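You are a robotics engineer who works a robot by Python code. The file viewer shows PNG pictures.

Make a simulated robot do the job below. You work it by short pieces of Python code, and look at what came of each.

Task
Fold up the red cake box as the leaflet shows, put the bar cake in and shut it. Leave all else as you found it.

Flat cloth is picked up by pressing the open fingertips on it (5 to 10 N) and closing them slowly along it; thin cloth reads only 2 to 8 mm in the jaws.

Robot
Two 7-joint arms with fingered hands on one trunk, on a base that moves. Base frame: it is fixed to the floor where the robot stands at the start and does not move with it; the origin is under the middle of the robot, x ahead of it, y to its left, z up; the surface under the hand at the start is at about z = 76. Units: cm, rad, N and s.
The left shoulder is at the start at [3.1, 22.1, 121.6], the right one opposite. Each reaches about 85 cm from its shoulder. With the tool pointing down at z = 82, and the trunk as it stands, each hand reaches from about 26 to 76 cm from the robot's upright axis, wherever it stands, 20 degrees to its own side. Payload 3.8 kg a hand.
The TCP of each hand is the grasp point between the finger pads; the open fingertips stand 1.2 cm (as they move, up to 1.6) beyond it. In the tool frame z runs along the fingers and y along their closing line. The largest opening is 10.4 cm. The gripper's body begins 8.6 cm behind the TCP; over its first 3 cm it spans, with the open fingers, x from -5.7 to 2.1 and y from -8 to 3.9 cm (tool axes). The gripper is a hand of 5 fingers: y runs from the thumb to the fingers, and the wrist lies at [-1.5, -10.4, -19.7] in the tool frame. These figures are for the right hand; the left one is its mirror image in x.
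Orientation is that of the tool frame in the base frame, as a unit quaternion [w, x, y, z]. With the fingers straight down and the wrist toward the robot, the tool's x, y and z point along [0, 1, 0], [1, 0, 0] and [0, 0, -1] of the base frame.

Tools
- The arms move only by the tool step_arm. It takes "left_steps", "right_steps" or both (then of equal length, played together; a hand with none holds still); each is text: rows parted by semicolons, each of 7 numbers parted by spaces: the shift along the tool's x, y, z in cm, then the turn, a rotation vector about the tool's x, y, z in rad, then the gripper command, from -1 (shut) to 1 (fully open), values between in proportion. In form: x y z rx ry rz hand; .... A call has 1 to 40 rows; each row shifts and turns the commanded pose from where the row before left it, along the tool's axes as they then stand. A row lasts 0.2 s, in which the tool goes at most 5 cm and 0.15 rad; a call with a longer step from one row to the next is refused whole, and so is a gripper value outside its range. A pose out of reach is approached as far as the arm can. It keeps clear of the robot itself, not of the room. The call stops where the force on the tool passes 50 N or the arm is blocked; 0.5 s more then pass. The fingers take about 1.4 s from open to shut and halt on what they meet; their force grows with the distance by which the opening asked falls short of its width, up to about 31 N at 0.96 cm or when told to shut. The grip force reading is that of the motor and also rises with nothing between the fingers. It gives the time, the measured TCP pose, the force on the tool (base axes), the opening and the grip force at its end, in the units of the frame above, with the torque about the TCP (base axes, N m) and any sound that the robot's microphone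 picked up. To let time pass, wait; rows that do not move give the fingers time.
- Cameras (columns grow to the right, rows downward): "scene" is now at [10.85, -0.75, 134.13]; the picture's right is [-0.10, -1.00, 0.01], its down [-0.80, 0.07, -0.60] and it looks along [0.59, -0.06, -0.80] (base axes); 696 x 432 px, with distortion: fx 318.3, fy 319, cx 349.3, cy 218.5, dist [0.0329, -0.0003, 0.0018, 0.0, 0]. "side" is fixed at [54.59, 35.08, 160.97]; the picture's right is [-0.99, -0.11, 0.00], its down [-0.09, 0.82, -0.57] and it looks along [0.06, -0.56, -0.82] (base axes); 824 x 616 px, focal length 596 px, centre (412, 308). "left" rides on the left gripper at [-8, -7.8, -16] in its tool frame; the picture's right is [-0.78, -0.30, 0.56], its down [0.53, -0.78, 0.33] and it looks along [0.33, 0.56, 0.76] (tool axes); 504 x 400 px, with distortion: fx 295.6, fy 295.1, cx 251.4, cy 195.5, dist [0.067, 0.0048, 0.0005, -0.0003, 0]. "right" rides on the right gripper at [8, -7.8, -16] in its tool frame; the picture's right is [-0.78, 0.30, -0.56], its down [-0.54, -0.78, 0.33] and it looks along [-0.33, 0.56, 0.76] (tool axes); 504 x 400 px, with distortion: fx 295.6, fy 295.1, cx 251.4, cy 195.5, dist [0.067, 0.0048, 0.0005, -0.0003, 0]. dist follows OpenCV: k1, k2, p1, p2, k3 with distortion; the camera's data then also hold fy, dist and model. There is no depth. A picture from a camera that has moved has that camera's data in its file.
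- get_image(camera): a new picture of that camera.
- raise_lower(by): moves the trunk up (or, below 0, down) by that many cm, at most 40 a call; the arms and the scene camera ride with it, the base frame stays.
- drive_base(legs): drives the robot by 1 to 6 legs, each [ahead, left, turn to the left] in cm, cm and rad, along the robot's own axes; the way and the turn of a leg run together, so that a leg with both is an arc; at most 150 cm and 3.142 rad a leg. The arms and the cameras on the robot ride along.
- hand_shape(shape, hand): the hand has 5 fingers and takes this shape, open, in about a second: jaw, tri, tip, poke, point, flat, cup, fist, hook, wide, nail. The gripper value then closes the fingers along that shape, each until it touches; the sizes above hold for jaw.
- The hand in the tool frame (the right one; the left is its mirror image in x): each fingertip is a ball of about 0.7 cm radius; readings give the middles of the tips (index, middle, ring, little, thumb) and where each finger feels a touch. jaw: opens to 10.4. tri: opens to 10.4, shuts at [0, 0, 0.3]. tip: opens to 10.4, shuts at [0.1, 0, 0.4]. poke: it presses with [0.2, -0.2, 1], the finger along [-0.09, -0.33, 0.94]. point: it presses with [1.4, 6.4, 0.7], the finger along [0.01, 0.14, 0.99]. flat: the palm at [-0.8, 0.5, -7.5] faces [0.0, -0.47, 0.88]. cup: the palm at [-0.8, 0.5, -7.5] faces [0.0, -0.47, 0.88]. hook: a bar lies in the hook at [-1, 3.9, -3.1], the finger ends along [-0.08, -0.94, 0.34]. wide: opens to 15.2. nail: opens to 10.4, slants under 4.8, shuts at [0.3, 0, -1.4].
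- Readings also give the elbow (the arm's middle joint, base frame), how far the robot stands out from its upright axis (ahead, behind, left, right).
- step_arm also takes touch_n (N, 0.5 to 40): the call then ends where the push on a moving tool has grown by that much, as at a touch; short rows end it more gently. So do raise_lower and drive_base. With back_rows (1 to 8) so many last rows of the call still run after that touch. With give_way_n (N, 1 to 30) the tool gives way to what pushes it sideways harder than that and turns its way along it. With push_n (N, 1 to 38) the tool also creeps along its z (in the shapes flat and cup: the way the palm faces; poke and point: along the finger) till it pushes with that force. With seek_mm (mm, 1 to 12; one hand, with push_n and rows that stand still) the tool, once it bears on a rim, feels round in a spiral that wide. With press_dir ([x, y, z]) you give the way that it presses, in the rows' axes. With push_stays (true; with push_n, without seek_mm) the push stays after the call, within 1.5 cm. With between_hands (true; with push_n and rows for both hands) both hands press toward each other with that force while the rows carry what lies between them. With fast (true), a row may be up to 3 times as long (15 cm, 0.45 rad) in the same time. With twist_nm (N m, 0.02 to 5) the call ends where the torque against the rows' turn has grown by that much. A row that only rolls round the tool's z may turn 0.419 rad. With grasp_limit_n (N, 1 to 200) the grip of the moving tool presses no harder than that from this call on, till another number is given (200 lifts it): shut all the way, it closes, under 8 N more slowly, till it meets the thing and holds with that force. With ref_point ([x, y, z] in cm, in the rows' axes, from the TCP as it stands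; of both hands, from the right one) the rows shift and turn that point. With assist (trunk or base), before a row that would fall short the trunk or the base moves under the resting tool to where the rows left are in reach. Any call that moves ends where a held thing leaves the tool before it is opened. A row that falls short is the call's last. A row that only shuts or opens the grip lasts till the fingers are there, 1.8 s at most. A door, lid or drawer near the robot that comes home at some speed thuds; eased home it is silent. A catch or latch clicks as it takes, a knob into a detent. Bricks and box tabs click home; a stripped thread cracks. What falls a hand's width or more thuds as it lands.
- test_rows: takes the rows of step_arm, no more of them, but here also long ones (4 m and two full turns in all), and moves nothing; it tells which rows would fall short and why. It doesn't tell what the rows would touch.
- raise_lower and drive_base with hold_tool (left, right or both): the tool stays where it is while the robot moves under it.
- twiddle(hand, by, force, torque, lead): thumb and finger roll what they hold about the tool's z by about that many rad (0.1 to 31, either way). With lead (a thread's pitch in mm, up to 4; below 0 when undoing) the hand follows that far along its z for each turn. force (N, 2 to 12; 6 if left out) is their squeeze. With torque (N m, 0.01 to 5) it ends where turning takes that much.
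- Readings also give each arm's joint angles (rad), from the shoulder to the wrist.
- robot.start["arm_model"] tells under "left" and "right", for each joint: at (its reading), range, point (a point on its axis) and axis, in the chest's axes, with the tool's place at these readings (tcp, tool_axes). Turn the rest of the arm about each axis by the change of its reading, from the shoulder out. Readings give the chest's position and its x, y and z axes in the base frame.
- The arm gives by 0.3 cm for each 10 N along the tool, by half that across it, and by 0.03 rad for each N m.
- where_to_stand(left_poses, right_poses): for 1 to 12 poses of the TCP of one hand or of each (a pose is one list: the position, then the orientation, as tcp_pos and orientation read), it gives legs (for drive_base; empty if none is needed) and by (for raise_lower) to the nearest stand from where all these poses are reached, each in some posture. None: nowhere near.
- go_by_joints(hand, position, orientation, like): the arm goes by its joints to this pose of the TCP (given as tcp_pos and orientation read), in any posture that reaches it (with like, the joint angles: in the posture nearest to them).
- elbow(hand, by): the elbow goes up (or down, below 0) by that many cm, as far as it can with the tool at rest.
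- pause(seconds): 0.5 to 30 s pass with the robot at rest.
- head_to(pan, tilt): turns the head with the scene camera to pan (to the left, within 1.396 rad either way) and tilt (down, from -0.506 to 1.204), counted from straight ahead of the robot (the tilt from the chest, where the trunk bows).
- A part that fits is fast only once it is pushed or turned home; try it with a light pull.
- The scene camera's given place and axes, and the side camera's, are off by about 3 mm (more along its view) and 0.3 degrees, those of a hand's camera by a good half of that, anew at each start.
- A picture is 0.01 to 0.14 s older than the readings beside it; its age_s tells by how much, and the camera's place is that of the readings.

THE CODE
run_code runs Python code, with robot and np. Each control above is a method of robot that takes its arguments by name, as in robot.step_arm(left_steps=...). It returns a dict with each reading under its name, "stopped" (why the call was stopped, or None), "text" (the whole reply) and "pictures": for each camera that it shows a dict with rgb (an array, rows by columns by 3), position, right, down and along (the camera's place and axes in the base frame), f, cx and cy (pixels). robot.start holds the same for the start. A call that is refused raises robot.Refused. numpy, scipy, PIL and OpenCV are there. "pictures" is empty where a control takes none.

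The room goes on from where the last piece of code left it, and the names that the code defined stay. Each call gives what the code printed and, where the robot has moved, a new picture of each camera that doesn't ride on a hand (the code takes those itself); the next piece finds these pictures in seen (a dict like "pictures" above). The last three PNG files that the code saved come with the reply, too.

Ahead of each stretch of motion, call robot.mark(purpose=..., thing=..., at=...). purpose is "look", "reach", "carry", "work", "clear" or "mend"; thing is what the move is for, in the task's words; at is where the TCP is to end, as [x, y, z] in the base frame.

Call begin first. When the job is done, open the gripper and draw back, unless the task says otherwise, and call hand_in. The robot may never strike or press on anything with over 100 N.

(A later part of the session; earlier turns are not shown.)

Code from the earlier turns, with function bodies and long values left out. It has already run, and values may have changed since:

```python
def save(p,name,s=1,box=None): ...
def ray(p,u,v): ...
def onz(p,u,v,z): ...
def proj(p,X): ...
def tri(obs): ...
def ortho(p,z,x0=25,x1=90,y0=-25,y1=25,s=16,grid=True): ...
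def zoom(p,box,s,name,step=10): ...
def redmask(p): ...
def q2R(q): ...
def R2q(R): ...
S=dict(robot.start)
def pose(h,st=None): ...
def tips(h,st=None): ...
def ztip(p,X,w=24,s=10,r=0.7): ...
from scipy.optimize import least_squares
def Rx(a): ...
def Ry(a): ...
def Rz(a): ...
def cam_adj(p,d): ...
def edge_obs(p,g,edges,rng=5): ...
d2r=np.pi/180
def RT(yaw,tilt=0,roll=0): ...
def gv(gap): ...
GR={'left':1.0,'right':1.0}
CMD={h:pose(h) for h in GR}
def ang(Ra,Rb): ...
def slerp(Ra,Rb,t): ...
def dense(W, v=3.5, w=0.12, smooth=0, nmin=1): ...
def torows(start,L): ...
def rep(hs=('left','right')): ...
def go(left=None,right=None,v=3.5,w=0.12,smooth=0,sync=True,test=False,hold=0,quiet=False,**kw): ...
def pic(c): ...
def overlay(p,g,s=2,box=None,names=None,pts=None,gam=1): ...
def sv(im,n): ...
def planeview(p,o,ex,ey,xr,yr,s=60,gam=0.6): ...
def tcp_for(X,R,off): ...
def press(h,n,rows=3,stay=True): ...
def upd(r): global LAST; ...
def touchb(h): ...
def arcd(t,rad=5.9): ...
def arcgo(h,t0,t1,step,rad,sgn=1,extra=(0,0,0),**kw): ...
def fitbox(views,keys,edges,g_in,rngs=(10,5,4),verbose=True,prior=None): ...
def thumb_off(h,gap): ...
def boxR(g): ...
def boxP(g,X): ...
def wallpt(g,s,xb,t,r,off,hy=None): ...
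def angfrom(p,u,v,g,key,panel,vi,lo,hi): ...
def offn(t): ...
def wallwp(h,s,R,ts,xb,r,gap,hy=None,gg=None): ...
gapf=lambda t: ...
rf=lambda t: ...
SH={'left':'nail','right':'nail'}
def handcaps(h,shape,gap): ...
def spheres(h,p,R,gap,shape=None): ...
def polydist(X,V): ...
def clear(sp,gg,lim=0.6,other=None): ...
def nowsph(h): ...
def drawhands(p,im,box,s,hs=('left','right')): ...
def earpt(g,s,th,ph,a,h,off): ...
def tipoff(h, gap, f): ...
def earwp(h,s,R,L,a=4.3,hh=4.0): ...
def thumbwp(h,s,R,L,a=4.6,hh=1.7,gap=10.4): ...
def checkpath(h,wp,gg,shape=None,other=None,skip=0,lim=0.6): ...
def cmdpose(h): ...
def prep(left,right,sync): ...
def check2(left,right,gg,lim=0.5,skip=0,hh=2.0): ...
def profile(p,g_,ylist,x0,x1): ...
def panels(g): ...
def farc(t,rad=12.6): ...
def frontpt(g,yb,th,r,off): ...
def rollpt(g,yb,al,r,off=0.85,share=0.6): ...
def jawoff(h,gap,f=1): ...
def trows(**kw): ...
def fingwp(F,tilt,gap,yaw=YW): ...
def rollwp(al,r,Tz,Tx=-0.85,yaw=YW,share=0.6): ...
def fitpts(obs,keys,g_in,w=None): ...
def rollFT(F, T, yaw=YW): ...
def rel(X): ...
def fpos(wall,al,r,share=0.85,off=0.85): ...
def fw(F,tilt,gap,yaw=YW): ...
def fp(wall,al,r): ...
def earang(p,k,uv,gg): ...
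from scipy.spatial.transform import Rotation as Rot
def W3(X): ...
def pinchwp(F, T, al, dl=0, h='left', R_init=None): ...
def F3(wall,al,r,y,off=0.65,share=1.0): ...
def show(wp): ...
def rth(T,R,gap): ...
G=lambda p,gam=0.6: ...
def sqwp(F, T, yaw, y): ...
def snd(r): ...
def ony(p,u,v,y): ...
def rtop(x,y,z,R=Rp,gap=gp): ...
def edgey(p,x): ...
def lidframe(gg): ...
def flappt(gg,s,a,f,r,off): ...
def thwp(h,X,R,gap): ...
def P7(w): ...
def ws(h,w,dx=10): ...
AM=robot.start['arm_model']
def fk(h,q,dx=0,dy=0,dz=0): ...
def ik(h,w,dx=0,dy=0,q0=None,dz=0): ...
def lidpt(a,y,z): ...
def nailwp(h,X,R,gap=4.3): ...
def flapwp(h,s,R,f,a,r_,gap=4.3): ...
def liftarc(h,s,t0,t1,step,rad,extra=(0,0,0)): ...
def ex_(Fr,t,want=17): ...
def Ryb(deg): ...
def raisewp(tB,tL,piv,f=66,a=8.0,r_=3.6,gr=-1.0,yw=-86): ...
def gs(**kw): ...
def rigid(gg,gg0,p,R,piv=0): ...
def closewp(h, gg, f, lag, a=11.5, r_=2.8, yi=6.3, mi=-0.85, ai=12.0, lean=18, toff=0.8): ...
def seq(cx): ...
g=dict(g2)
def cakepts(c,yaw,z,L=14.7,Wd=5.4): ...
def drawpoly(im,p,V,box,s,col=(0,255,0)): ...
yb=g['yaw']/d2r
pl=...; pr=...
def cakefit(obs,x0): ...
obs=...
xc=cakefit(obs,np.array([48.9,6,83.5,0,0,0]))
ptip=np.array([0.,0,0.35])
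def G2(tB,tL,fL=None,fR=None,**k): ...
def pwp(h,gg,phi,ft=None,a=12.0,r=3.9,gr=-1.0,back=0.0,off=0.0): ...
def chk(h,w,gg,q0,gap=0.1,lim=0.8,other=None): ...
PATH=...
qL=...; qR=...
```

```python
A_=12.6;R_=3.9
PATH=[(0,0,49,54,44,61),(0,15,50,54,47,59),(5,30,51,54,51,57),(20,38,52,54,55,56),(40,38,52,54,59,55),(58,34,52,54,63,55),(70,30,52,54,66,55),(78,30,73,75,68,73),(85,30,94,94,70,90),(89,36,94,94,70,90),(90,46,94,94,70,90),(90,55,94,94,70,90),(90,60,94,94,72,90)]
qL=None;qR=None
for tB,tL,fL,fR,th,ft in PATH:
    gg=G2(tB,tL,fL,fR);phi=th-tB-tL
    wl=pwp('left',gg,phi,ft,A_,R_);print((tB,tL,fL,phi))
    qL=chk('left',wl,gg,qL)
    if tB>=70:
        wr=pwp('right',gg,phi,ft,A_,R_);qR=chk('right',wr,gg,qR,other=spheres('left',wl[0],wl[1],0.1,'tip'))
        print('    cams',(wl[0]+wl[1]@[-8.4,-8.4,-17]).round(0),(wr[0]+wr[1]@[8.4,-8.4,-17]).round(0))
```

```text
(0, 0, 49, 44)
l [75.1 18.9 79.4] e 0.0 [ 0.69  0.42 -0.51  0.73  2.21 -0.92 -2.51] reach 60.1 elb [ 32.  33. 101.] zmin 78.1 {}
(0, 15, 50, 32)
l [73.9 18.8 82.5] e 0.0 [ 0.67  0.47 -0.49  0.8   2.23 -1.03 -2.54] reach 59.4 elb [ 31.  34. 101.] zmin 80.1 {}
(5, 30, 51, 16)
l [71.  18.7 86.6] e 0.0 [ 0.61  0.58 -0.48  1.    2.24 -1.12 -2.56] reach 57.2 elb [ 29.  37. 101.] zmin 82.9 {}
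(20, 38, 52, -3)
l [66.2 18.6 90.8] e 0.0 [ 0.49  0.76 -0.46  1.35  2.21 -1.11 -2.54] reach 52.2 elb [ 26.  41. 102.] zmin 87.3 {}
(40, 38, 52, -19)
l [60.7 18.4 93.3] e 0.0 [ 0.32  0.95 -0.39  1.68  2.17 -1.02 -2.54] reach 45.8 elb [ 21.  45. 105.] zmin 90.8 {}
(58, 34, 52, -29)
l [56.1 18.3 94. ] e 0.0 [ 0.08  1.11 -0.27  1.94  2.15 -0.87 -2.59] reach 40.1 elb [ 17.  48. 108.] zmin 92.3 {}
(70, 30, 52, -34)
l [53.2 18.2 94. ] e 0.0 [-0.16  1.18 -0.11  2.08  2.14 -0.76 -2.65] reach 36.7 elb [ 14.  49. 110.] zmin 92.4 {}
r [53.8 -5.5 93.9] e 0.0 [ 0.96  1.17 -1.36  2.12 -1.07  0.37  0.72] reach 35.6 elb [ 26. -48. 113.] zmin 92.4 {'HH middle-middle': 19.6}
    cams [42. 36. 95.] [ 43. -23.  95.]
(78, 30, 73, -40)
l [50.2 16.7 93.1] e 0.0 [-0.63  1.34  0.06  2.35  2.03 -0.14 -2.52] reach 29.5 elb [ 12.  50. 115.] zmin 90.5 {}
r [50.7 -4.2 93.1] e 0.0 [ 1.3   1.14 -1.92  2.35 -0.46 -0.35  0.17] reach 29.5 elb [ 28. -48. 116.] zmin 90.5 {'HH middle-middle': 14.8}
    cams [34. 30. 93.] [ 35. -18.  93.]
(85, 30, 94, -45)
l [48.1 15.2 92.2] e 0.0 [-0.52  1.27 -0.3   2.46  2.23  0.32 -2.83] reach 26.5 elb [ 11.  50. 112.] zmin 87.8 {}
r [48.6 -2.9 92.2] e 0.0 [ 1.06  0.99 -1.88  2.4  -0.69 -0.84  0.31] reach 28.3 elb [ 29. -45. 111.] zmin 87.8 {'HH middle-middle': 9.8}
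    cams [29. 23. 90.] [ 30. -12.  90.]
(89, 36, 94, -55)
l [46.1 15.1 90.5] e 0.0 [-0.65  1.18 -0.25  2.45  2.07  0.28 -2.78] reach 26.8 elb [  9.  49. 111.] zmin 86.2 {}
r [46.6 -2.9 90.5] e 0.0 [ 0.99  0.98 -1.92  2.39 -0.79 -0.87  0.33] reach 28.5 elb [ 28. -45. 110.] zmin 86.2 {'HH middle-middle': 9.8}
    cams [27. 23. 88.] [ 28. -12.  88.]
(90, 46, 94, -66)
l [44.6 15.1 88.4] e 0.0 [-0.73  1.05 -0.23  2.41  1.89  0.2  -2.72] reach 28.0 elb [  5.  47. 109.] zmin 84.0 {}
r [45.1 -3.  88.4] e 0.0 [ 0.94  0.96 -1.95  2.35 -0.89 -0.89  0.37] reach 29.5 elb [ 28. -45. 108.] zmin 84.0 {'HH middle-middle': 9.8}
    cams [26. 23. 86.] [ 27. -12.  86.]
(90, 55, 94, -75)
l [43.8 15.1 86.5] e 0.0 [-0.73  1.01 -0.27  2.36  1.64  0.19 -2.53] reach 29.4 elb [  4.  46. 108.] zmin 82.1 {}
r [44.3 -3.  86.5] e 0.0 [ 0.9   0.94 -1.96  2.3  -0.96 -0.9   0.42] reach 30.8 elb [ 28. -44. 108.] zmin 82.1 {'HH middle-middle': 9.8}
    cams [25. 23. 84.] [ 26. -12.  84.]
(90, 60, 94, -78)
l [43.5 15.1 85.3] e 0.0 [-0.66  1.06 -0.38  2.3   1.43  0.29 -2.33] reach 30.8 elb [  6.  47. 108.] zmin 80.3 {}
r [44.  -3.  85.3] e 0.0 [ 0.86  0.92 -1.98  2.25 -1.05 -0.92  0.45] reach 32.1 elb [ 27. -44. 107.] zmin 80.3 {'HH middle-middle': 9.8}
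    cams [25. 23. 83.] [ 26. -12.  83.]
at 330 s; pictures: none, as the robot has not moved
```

```python
p0,R0r=pose('right');Q=Rz(g['yaw'])@Rx(1.0*d2r)@Rot.from_rotvec(xc[3:]).as_matrix().T
cb=boxP(g,[0.3,0,76.3]);pe=cb+Q@(p0-xc[:3]);Re=Q@R0r;print(pe.round(2))
gr=GR['right']
wr=[(pe+[0,0,4.0],slerp(R0r,Re,0.8),gr),(pe+[0,0,1.2],Re,gr),(pe+[0,0,0.1],Re,gr)]
pre=pwp('left',g,44,61,A_,R_,GR['left'],back=6.0);pl0,Rl0=pose('left');print(pre[0].round(1))
wl=[(pl0+0.45*(pre[0]-pl0)+[0,1,1.5],slerp(Rl0,pre[1],.45),GR['left']),(pl0+0.85*(pre[0]-pl0)+[0,0.3,0.5],slerp(Rl0,pre[1],.85),GR['left']),pre]
t=trows(left=wl,right=wr,v=[2.5,2.0,1.0]);print(t)
check2(wl,wr,g,0.8,hh=4)
if 'short' not in t:
    robot.mark(purpose='carry',thing='bar cake',at=[float(x) for x in wr[-1][0]])
    gs(left=wl,right=wr,v=[2.5,2.0,1.0],hold=3);touchb('right');print(S.get('right_mean force'),S['left_elbow'])
    pr=pic('right');sv(overlay(pr,g,2),'/tmp/a.png')
    pl=pic('left');sv(overlay(pl,g,2),'/tmp/c.png')
```

```text
[48.6   6.94 78.44]
[70.9 20.9 83.2]
13 rows: every row is in reach
t 333.7 stopped: None {'right_touch': [[0.64, 2.82, 0.44], [-1.14, 2.87, 0.32], [-2.67, 2.68, -0.09], None, [0.02, -2.58, 0.28]]}
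  left tcp [70.87, 21.07, 83.45] F [0.0, 0.9, 0.8] gap 4.47 0.0 thumb [71.01 23.59 81.89] index [70.81 18.1  84.29]
  right tcp [48.66, 6.91, 78.38] F [-0.3, -0.6, -2.7] gap 4.97 6.6 thumb [45.4   6.73 78.14] index [51.95  7.65 77.88]
   touch right 0 base [51.45  7.59 77.83] rel tip (tool) [-0.03 -0.5   0.06]
   touch right 1 base [51.57  5.85 78.19] rel tip (tool) [-0.04 -0.42  0.  ]
   touch right 2 base [51.44  4.38 78.81] rel tip (tool) [ 0.   -0.61 -0.07]
   touch right 4 base [46.08  6.79 78.12] rel tip (tool) [0.04 0.68 0.  ]
[0.02, 0.1, -1.94] [26.19, 39.07, 100.67]
at 334 s; pictures: scene, side, a.png, c.png
```

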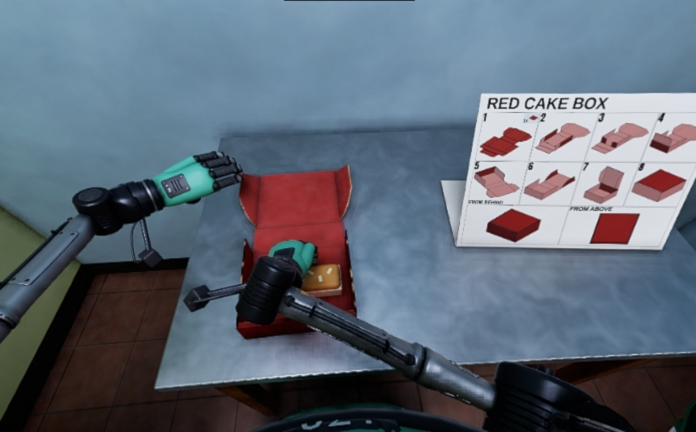

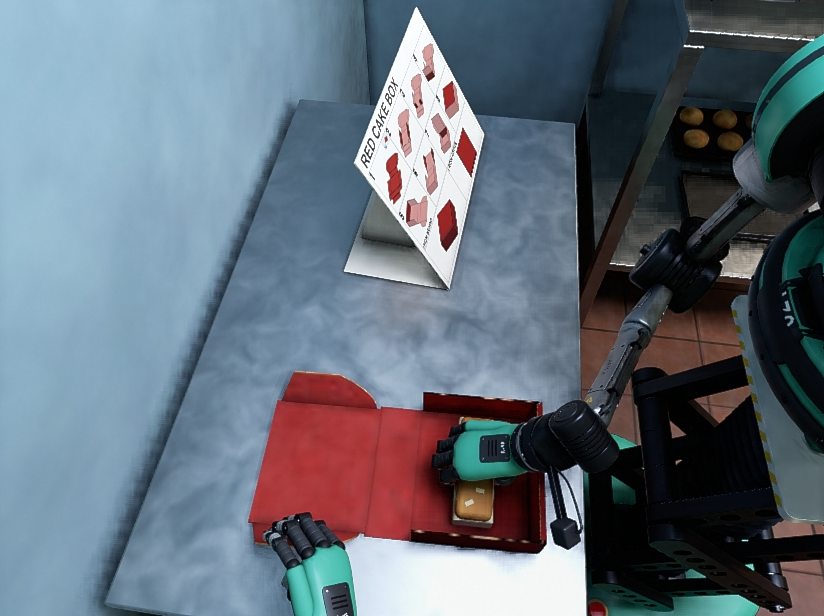

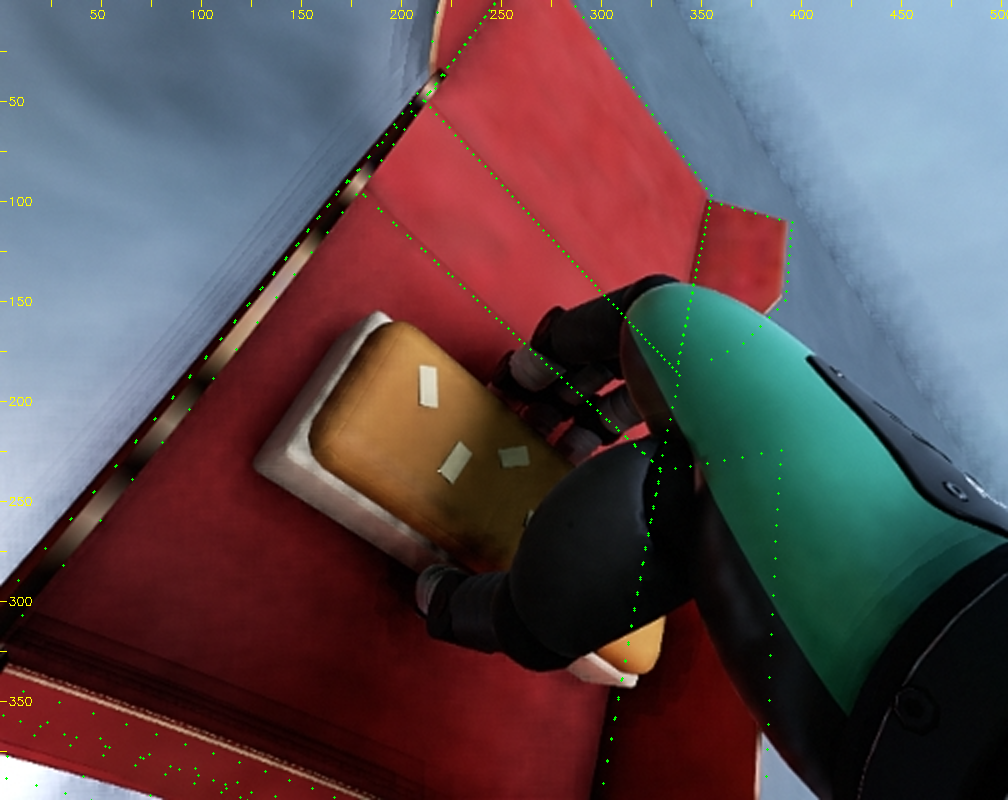

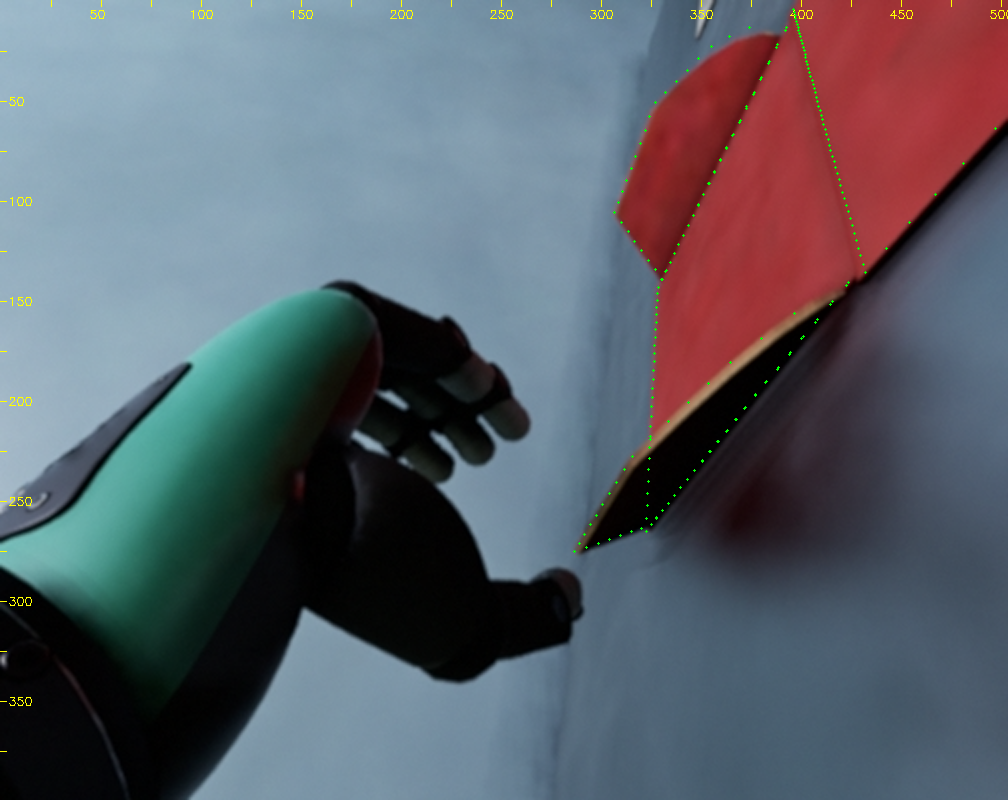

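```python
p,R=CMD['right']
gs(right=[(p+[0,0,-0.27],R,None)],sync=False,hold=3);print(S.get('right_mean force'))
if S['right_mean force'][2]>-1.0:
    robot.mark(purpose='clear',thing='bar cake',at=[float(p[0]),float(p[1]),86.0])
    r=go(right=[(None,None,gv(7.4))],sync=False,hold=2);touchb('right')
```

```text
t 334.6 stopped: None {'right_touch': [[0.58, 2.81, 0.37], [-1.0, 2.81, 0.32], [-2.74, 2.66, 0.08], None, [0.05, -2.61, 0.33]]}
  left tcp [70.9, 21.07, 83.48] F [-0.2, 0.0, -0.1] gap 4.47 0.0 thumb [71.04 23.59 81.92] index [70.84 18.1  84.32]
  right tcp [48.64, 6.95, 78.25] F [-0.6, 0.3, 2.4] gap 4.97 6.9 thumb [45.38  6.77 78.  ] index [51.93  7.69 77.76]
[-0.43, -0.29, 2.78]
t 337.2 stopped: None {}
  left tcp [70.91, 21.07, 83.47] F [0.8, 0.8, -0.2] gap 4.47 0.0 thumb [71.05 23.59 81.91] index [70.85 18.1  84.31]
  right tcp [48.65, 6.97, 78.27] F [0.1, 0.1, 0.6] gap 7.6 0.0 thumb [44.17  6.76 78.03] index [53.02  7.72 77.73]
at 337 s; pictures: scene, side
```

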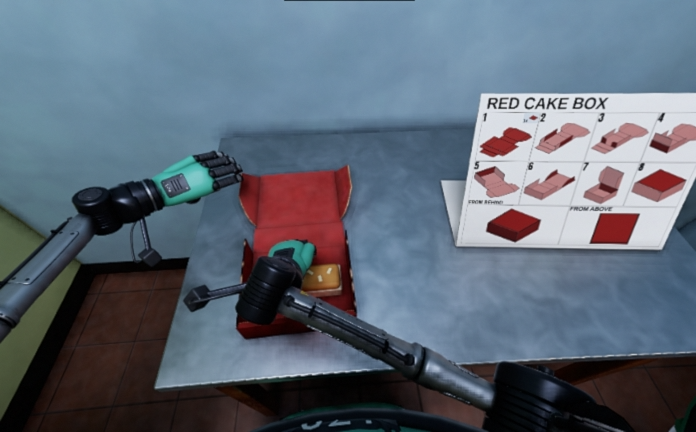

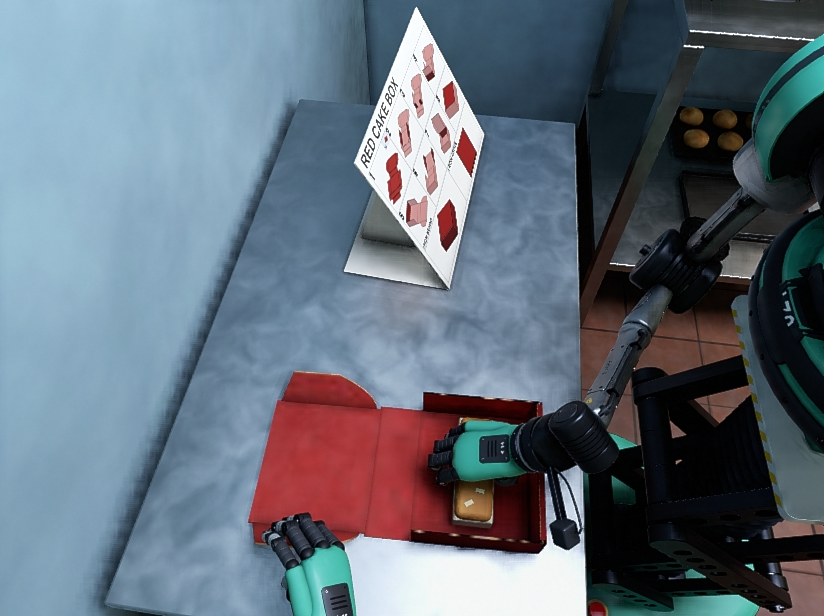

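```python
def chk(h,w,gg,q0,gap=0.1,lim=0.8,other=None,dz=0):
    q,e=ik(h,w,q0=q0,dz=dz);pts=fk(h,q,0,0,dz)[2];c=clear(spheres(h,w[0],w[1],gap,'tip'),gg,lim,other)
    sp=spheres(h,w[0],w[1],gap,'tip');zmin=(sp[1][:,2]-sp[2]).min()
    c={k:v for k,v in c.items() if not(k.split('-')[0] in('index','thumb') and k.endswith('flap'+h[0].upper()))}
    print(h[0],w[0].round(1),'e',round(e,2),q.round(2),'reach',round(np.linalg.norm(pts[5]-pts[1]),1),'elb',pts[3].round(0),'zmin',round(zmin,1),c);return q
PATH=[(0,0,49,54,44,61),(0,15,50,54,46,59),(5,30,51,54,48,57),(20,38,52,54,50,56),(40,38,52,54,52,55),(58,34,52,54,54,55),(70,30,52,54,55,55),(78,30,73,75,57,73),(85,30,94,94,59,90),(89,36,94,94,62,90),(90,46,94,94,65,90),(90,55,94,94,68,90),(90,60,94,94,70,90)]
qL=None;qR=None
for tB,tL,fL,fR,th,ft in PATH[6:]:
    gg=G2(tB,tL,fL,fR);phi=th-tB-tL
    wl=pwp('left',gg,phi,ft,A_,R_);print((tB,tL,fL,phi))
    qL=chk('left',wl,gg,qL,dz=6)
    wr=pwp('right',gg,phi,ft,A_,R_);qR=chk('right',wr,gg,qR,other=spheres('left',wl[0],wl[1],0.1,'tip'),dz=6)
print(S['right_joint angles'],S['left_joint angles'])
```

```text
(70, 30, 52, -45)
l [53.3 18.1 94. ] e 0.0 [ 0.17  1.23 -0.53  1.99  2.04 -0.73 -2.48] reach 38.9 elb [ 18.  49. 117.] zmin 92.9 {}
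r [53.8 -5.4 94. ] e 0.0 [ 0.09  0.44 -0.27  2.01  1.23 -1.23 -2.17] reach 38.4 elb [ 17. -34. 101.] zmin 92.9 {'HH ring-ring': 18.8}
(78, 30, 73, -51)
l [50.2 16.7 93.2] e 0.0 [-0.08  1.36 -0.53  2.24  1.52 -0.19 -1.9 ] reach 32.4 elb [ 16.  50. 120.] zmin 92.1 {}
r [50.8 -4.2 93.2] e 0.0 [-0.22  0.29 -0.26  2.23  0.84 -1.   -1.98] reach 32.8 elb [  9. -30. 100.] zmin 92.1 {'HH middle-middle': 14.4}
(85, 30, 94, -56)
l [48.1 15.2 92.2] e 0.0 [ 0.12  1.35 -0.96  2.34  2.4   0.36 -2.75] reach 29.7 elb [ 16.  50. 119.] zmin 91.2 {}
r [48.6 -2.9 92.2] e 0.0 [-0.47  0.08 -0.31  2.28  0.54 -0.74 -1.93] reach 31.4 elb [  1. -23. 101.] zmin 91.2 {'HH middle-middle': 9.8}
(89, 36, 94, -63)
l [46.1 15.1 90.6] e 0.0 [ 0.    1.32 -0.96  2.32  2.07  0.41 -2.56] reach 30.5 elb [ 15.  50. 118.] zmin 88.9 {}
r [46.6 -2.9 90.6] e 0.0 [-0.55  0.15 -0.34  2.26  0.6  -0.57 -2.01] reach 32.0 elb [ -1. -26. 102.] zmin 88.9 {'HH middle-middle': 9.8}
(90, 46, 94, -71)
l [44.6 15.1 88.4] e 0.0 [-0.05  1.27 -0.99  2.25  1.8   0.46 -2.41] reach 32.3 elb [ 14.  49. 116.] zmin 85.7 {}
r [45.1 -3.  88.4] e 0.0 [-0.58  0.26 -0.38  2.2   0.68 -0.38 -2.07] reach 33.6 elb [ -1. -28. 103.] zmin 85.7 {'HH middle-middle': 9.8}
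(90, 55, 94, -77)
l [43.8 15.1 86.5] e 0.0 [-0.07  1.22 -1.04  2.17  1.59  0.51 -2.29] reach 34.4 elb [ 14.  49. 115.] zmin 82.8 {}
r [44.3 -3.  86.5] e 0.0 [-0.55  0.36 -0.46  2.12  0.74 -0.19 -2.1 ] reach 35.7 elb [  0. -31. 103.] zmin 82.8 {'HH middle-middle': 9.8}
(90, 60, 94, -80)
l [43.5 15.1 85.4] e 0.0 [-0.07  1.18 -1.07  2.11  1.49  0.55 -2.24] reach 35.9 elb [ 14.  48. 114.] zmin 81.0 {}
r [44.  -3.  85.4] e 0.0 [-0.51  0.42 -0.51  2.06  0.76 -0.08 -2.1 ] reach 37.0 elb [  1. -33. 103.] zmin 81.0 {'HH middle-middle': 9.8}
[0.33, 0.049, -1.061, 1.721, -0.36, -1.564, 0.948] [0.483, 0.656, -0.499, 1.176, 2.239, -0.803, -2.327]
at 337 s; pictures: none, as the robot has not moved
```

```python
pin0=pwp('left',g,44,61,A_,R_,gv(2.4))
robot.mark(purpose='reach',thing='red cake box lid flap',at=[float(x) for x in pin0[0]])
upd(robot.hand_shape(shape='tip',hand='left'));SH['left']='tip';GR['left']=1.0
gp=G2(70,30,52,54);wait=pwp('right',gp,-45,55,A_,R_,GR['right'],back=7.0);pw=wait[0]-[0,0,6]
p0,R0r=pose('right')
wr=[(p0+[0,0,3.5],R0r,None),(p0+[0,-0.5,8.0],slerp(R0r,wait[1],0.08),None),((p0+pw)/2+[0.5,0,4.5],slerp(R0r,wait[1],0.55),None),(pw,wait[1],None)]
wl=[pwp('left',g,44,61,A_,R_,gv(8.5),back=5.6),pwp('left',g,44,61,A_,R_,gv(6),back=4.6),pwp('left',g,44,61,A_,R_,gv(2.8),back=2.2),pin0]
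t=trows(left=wl,right=wr,v=2.5,w=0.14);print(t,pw.round(1))
check2(wl,wr,g,0.6,hh=4)
if 'short' not in t:
    gs(left=wl,right=wr,v=2.5,w=0.14);print(S['left_elbow'],S['right_joint angles'],S['left_fingertips'])
    pl=pic('left');sv(overlay(pl,g,4,(180,150,380,330),pts=tips('left')[[0,4]],gam=0.7),'/tmp/c.png')
    ps=pic('side');sv(overlay(ps,g,3,(230,350,570,600),pts=tips('left')[[0,4]]),'/tmp/b.png')
```

```text
20 rows: every row is in reach [49.1 -8.4 92.2]
t 344.4 stopped: None {}
  left tcp [74.93, 18.92, 79.35] F [0.2, -0.2, -0.5] gap 2.35 0.0 thumb [75.11 20.56 78.21] index [75.35 17.14 80.  ]
  right tcp [48.95, -8.47, 91.96] F [-0.1, 0.1, 0.7] gap 7.6 0.1 thumb [ 51.75 -11.97  92.25] index [46.4  -5.01 90.74]
[31.42, 33.18, 100.3] [1.391, 1.3, -1.836, 2.258, 2.007, -0.346, -2.203] [[0.04, 1.89, 0.46], [0.86, -0.38, -4.69], [2.36, -0.74, -5.48], [3.56, -0.76, -6.2], [0.04, -1.98, 0.31]]
at 344 s; pictures: scene, side, c.png, b.png
```

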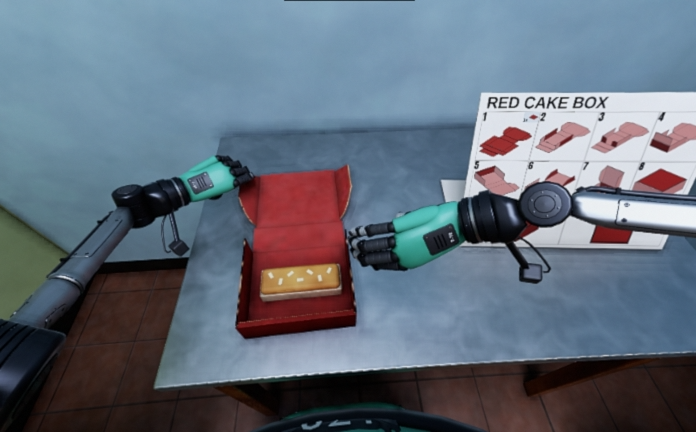

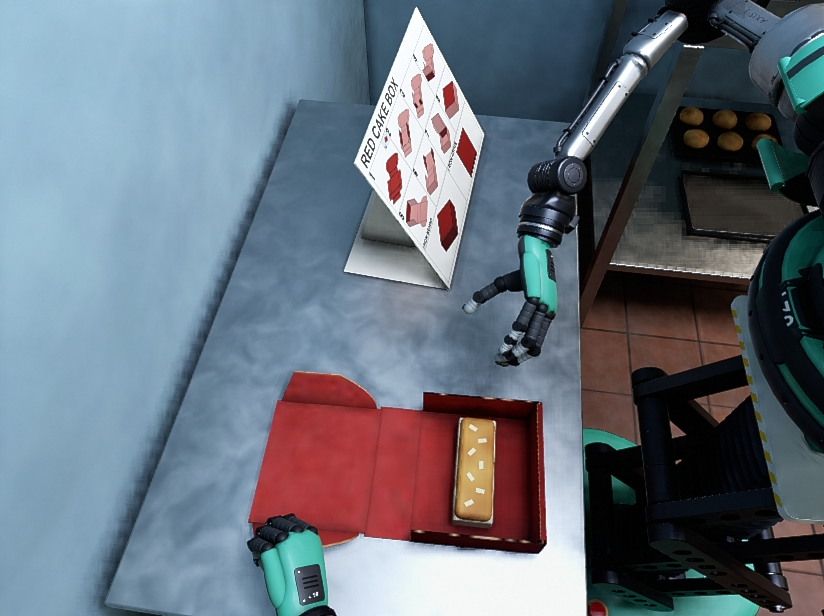

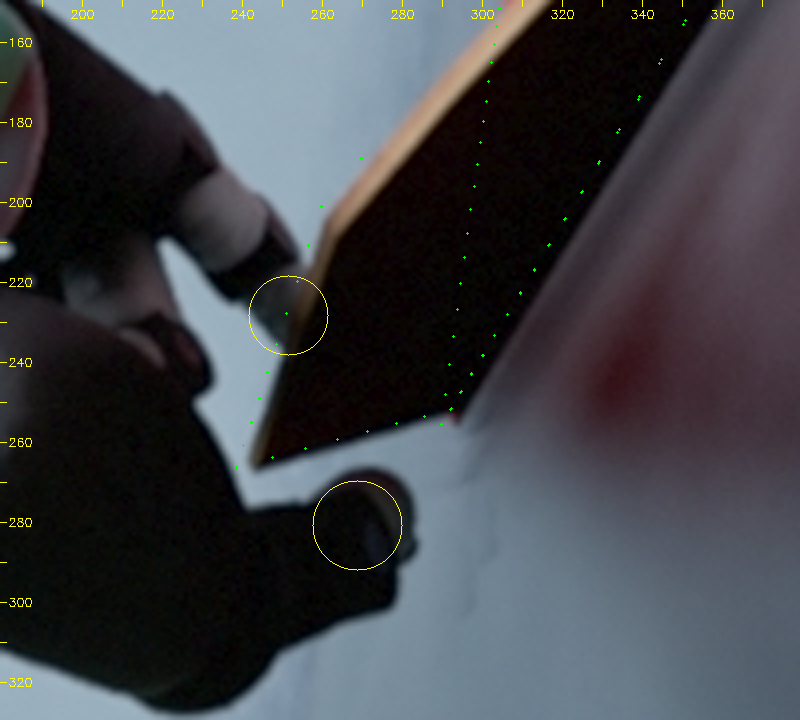

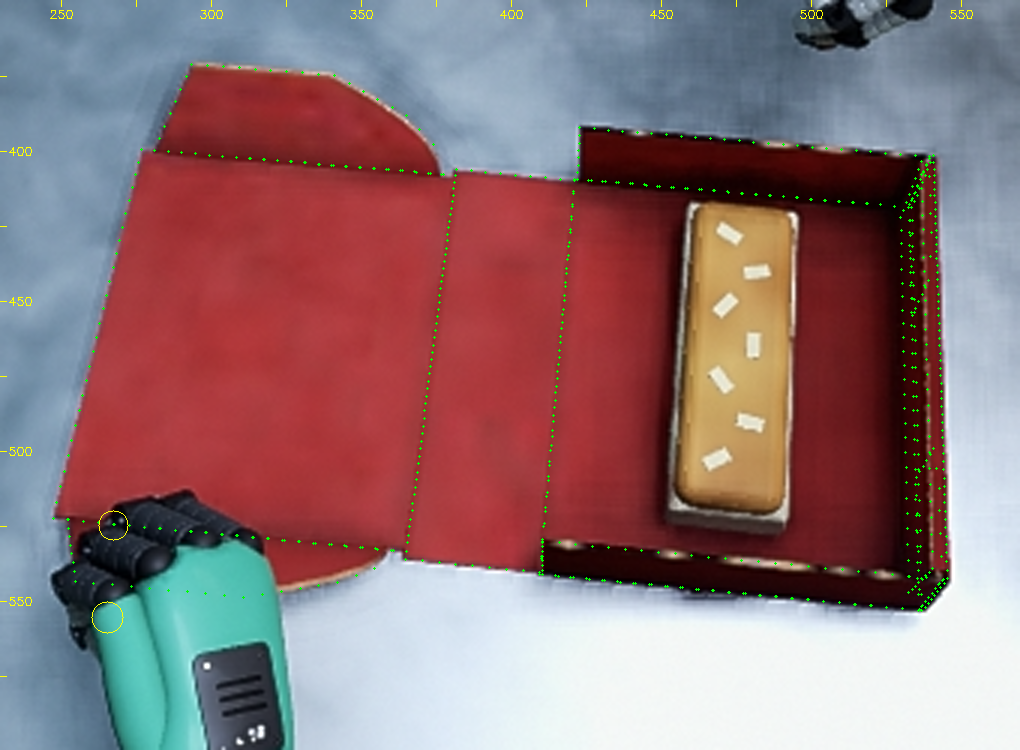

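```python
def flapco(gg,s,X):
    ol,Rl=lidframe(gg);f=gg['fL' if s==1 else 'fR'];d=Rl.T@(np.array(X)-ol);d[1]=s*d[1]-9.3
    return np.array([d[0],d[1]*np.cos(f)+d[2]*np.sin(f),d[1]*np.sin(f)-d[2]*np.cos(f)]).round(2)
T=tips('left');print(flapco(g,1,(T[0]+T[4])/2))
A_=12.5;R_=3.75
w=pwp('left',g,44,61,A_,R_,gv(0.6))
r=go(left=[w,(None,None,-1.0)],hold=3,grasp_limit_n=11);touchb('left')
T=tips('left');print(flapco(g,1,(T[0]+T[4])/2),S.get('left_mean force'))
pl=pic('left');sv(overlay(pl,g,4,(180,150,380,330),pts=tips('left')[[0,4]],gam=0.7),'/tmp/c.png')
```

```text
[12.49  3.88  0.09]
t 347.0 stopped: None {'left_touch': [[-0.22, 0.28, 0.53], None, None, None, [0.04, -0.27, 0.16]]}
  left tcp [74.98, 18.62, 79.32] F [-0.2, -0.8, 0.3] gap 0.08 11.8 thumb [75.04 19.14 78.82] index [75.18 17.83 79.32]
  right tcp [48.95, -8.46, 91.94] F [-0.4, 0.6, -0.9] gap 7.6 0.0 thumb [ 51.74 -11.96  92.22] index [46.4  -4.99 90.74]
   touch left 0 base [75.2  18.12 78.99] rel tip (tool) [-0.08 -0.41  0.13]
   touch left 4 base [75.11 18.82 79.11] rel tip (tool) [ 0.11  0.43 -0.03]
[12.37  3.62 -0.15] [0.33, -0.24, 0.43]
at 347 s; pictures: scene, side, c.png
```

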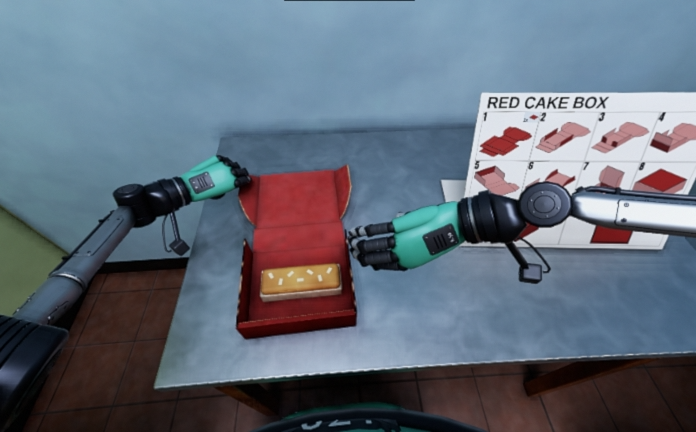

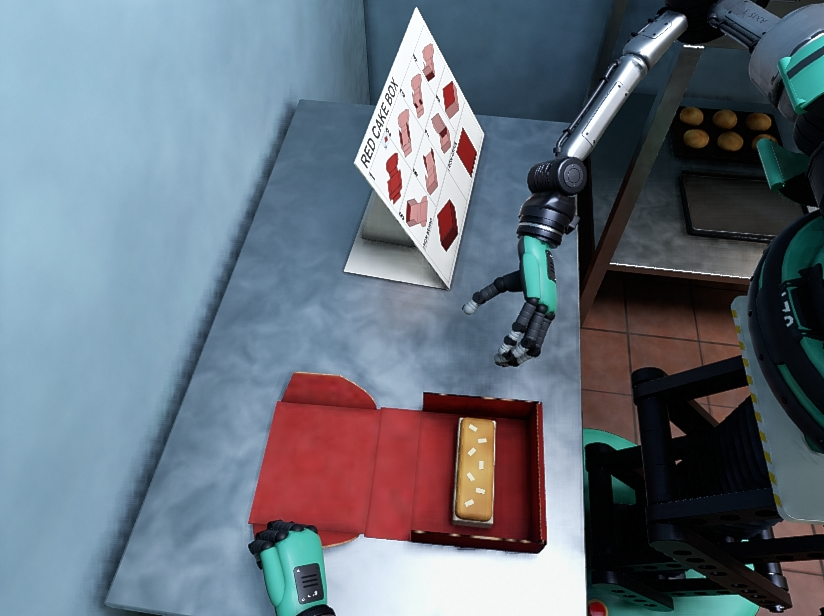

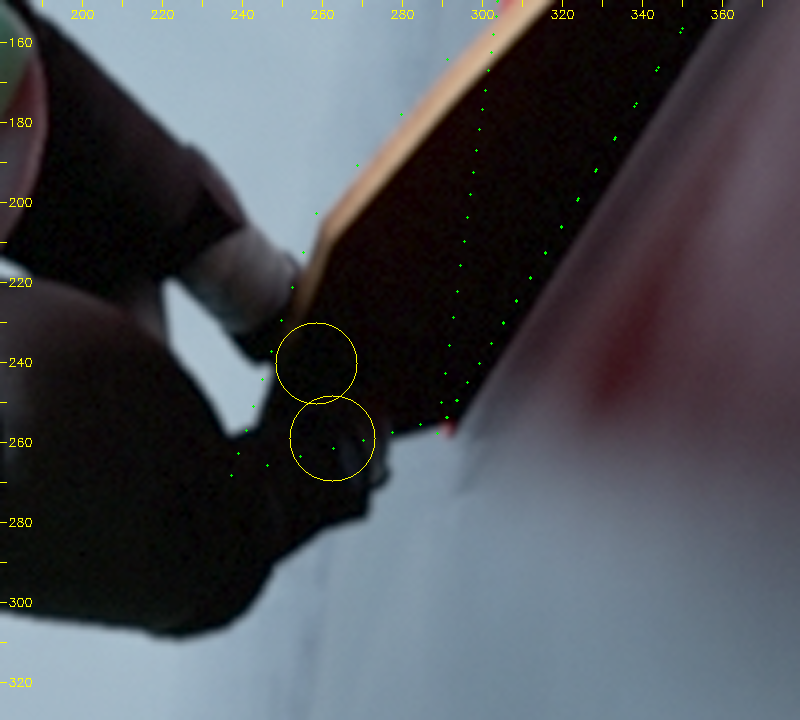

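```python
AL,RL=12.42,3.68
P1=[(0,7,50,54,45,60),(0,15,50,54,46,59),(2,23,50,54,47,58),(6,30,50,54,48,57),(13,35,50,54,49,56),(22,38,50,54,50,56),(31,39,50,54,51,55),(40,38,50,54,52,55),(49,36,50,54,53,55),(58,34,50,54,54,55),(64,32,50,54,55,55),(70,30,50,54,55,55)]
wl=[]
for i,(tB,tL,fL,fR,th,ft) in enumerate(P1):
    gg=G2(tB,tL,fL,fR);w=pwp('left',gg,th-tB-tL,ft,AL,RL,off=-0.1);wl.append(w)
    c=clear(nowsph('right'),gg,1.5)
    if c: print(i,c)
t=trows(left=wl,v=1.6);print(t)
if 'short' not in t:
    robot.mark(purpose='work',thing='red cake box lid',at=[float(x) for x in wl[-1][0]])
    r=go(left=wl,v=1.6);touchb('left');print(S['left_elbow'],S['left_joint angles'])
    gp=G2(70,30,50,54)
    pl=pic('left');sv(overlay(pl,gp,2,gam=0.7),'/tmp/a.png')
    pr=pic('right');sv(overlay(pr,gp,2,gam=0.7),'/tmp/c.png')
    ps=pic('side');sv(overlay(ps,gp,3,(330,330,600,600)),'/tmp/b.png')
```

```text
23 rows: every row is in reach
t 352.2 stopped: None {'left_touch': [[-0.27, 0.13, 0.38], None, None, None, [0.03, -0.2, 0.23]]}
  left tcp [53.67, 18.15, 93.89] F [1.0, -0.4, 1.2] gap 0.09 11.1 thumb [54.15 18.69 93.79] index [53.51 17.47 93.47]
  right tcp [48.97, -8.46, 91.93] F [0.7, 0.8, -0.1] gap 7.6 0.0 thumb [ 51.76 -11.96  92.21] index [46.42 -4.99 90.73]
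   touch left 0 base [53.74 18.   93.44] rel tip (tool) [-0.13 -0.56 -0.02]
   touch left 4 base [53.95 18.22 93.8 ] rel tip (tool) [0.1  0.5  0.04]
[17.75, 49.97, 113.12] [0.183, 1.302, -0.421, 2.077, 2.066, -0.771, -2.36]
at 352 s; pictures: scene, side, a.png, c.png, b.png
```

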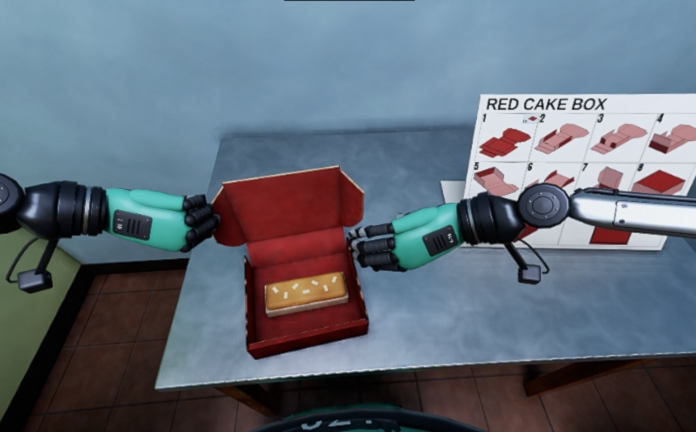

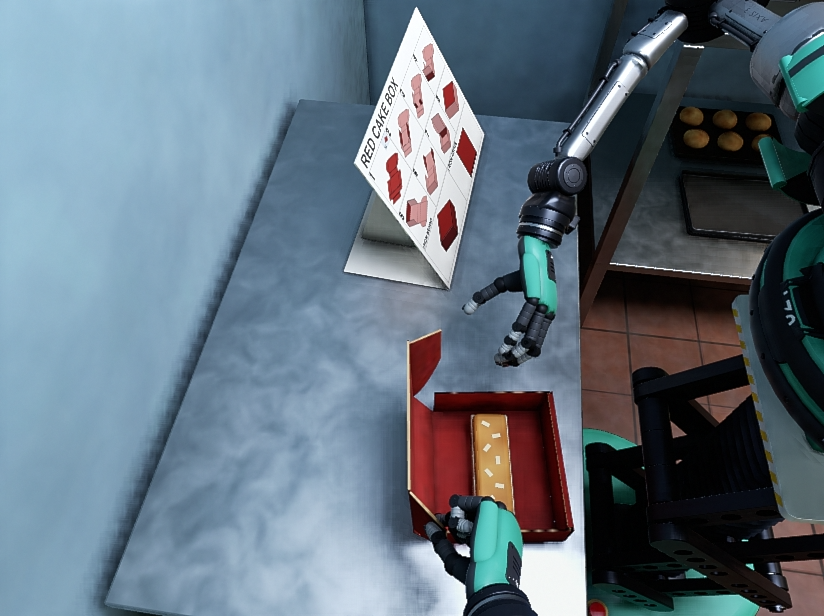

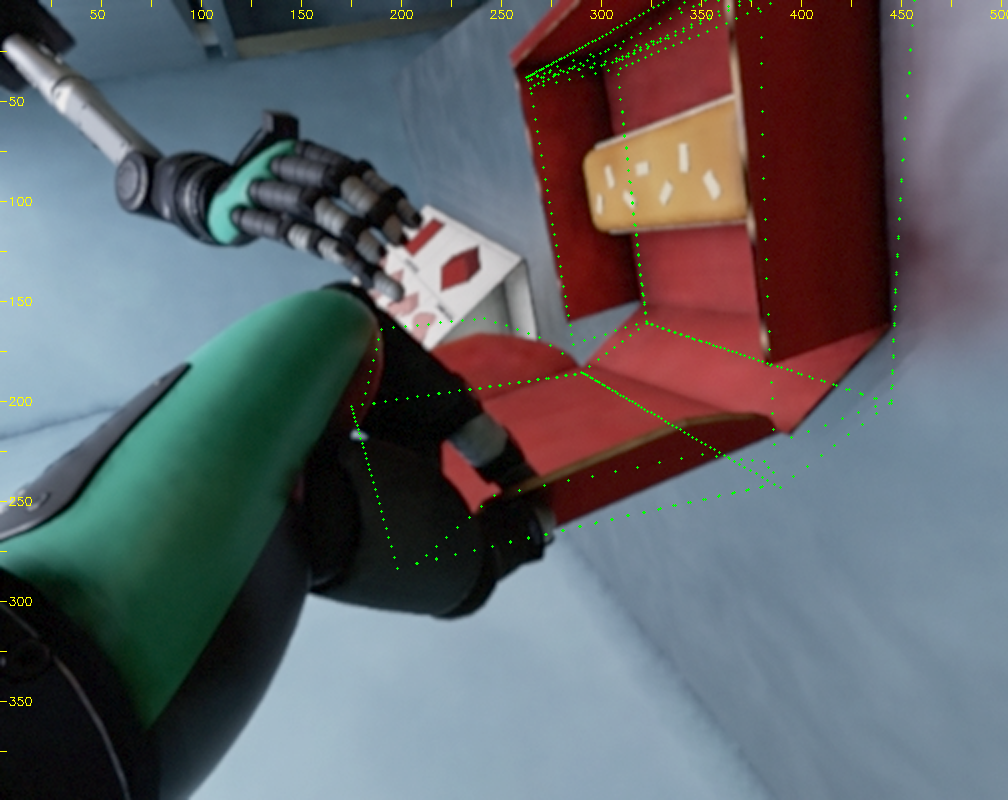

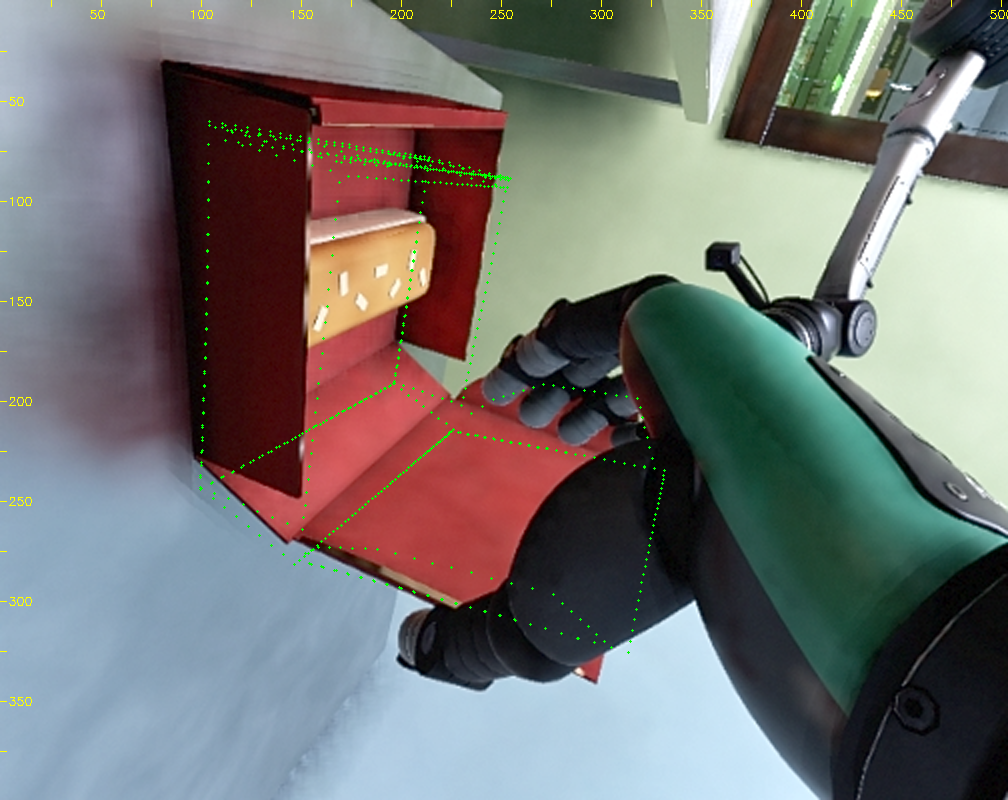

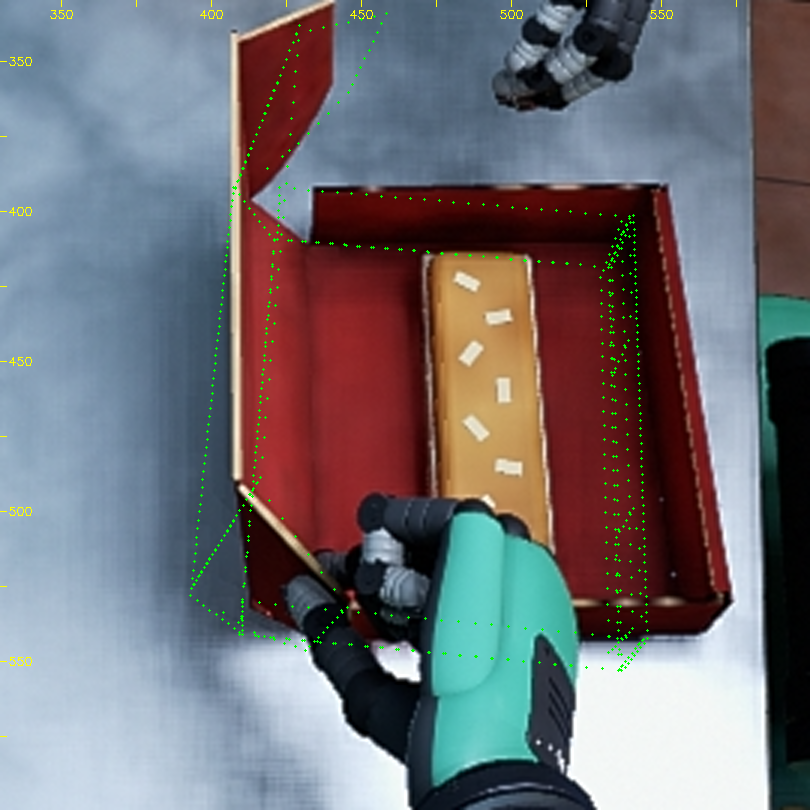

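```python
pc=pic('scene')
obs=[(ps,'lid',1,409,491),(ps,'lid',2,407.5,341),(ps,'flapR',4,440,331),(ps,'sideR',1,434,392),(ps,'sideR',0,433,410),(ps,'lid',3,413,396),
(pr,'sideR',1,150,248),(pr,'sideR',0,96,229),(pr,'sideL',1,232,179),(pr,'sideL',0,199,171),(pr,'back',2,144,271),(pr,'sideR',3,81,31),(pr,'lid',2,298,341),
(pl,'sideL',1,383,181),(pl,'sideL',0,446,162),(pl,'back',1,395,216),(pl,'sideR',1,283,159),(pl,'sideR',0,318,150)]
keys=['cx','cy','yaw','z','aB','aL','fR']
g3=fitpts(obs,keys,gp)
pn=panels(g3)
for p,n,i,u,v in obs: print(n,i,(proj(p,pn[n][i])-[u,v]).round(1),end='; ')
T=tips('left');print(flapco(g3,1,(T[0]+T[4])/2))
sv(overlay(pl,g3,2,gam=0.7),'/tmp/a.png');sv(overlay(pr,g3,2,gam=0.7),'/tmp/c.png');sv(overlay(ps,g3,3,(330,310,600,580)),'/tmp/b.png')
r=robot.pause(seconds=0.5) if False else None
```

```text
fitpts 3.6 {'cx': 45.9, 'cy': 5.13, 'yaw': 6.9, 'z': 76.1, 'aB': 58.51, 'aL': 30.22, 'fR': 53.59}
lid 1 [-0.4 -0.8]; lid 2 [ 1.3 -1.4]; flapR 4 [ 1.2 -1.1]; sideR 1 [0.5 0.5]; sideR 0 [ 0.3 -0.3]; lid 3 [-1.3  1.3]; sideR 1 [-0.5  0.9]; sideR 0 [ 1.3 -1.3]; sideL 1 [0.8 2.1]; sideL 0 [-1.  -1.4]; back 2 [-1.7  1.6]; sideR 3 [1.6 1.5]; lid 2 [2.3 2.6]; sideL 1 [ 1.3 -0.4]; sideL 0 [-0.4 -2.5]; back 1 [ 0.9 -0.4]; sideR 1 [1.6 0.2]; sideR 0 [ 3.6 -2.1]; [12.18  3.61  0.37]
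at 352 s; pictures: a.png, c.png, b.png
```

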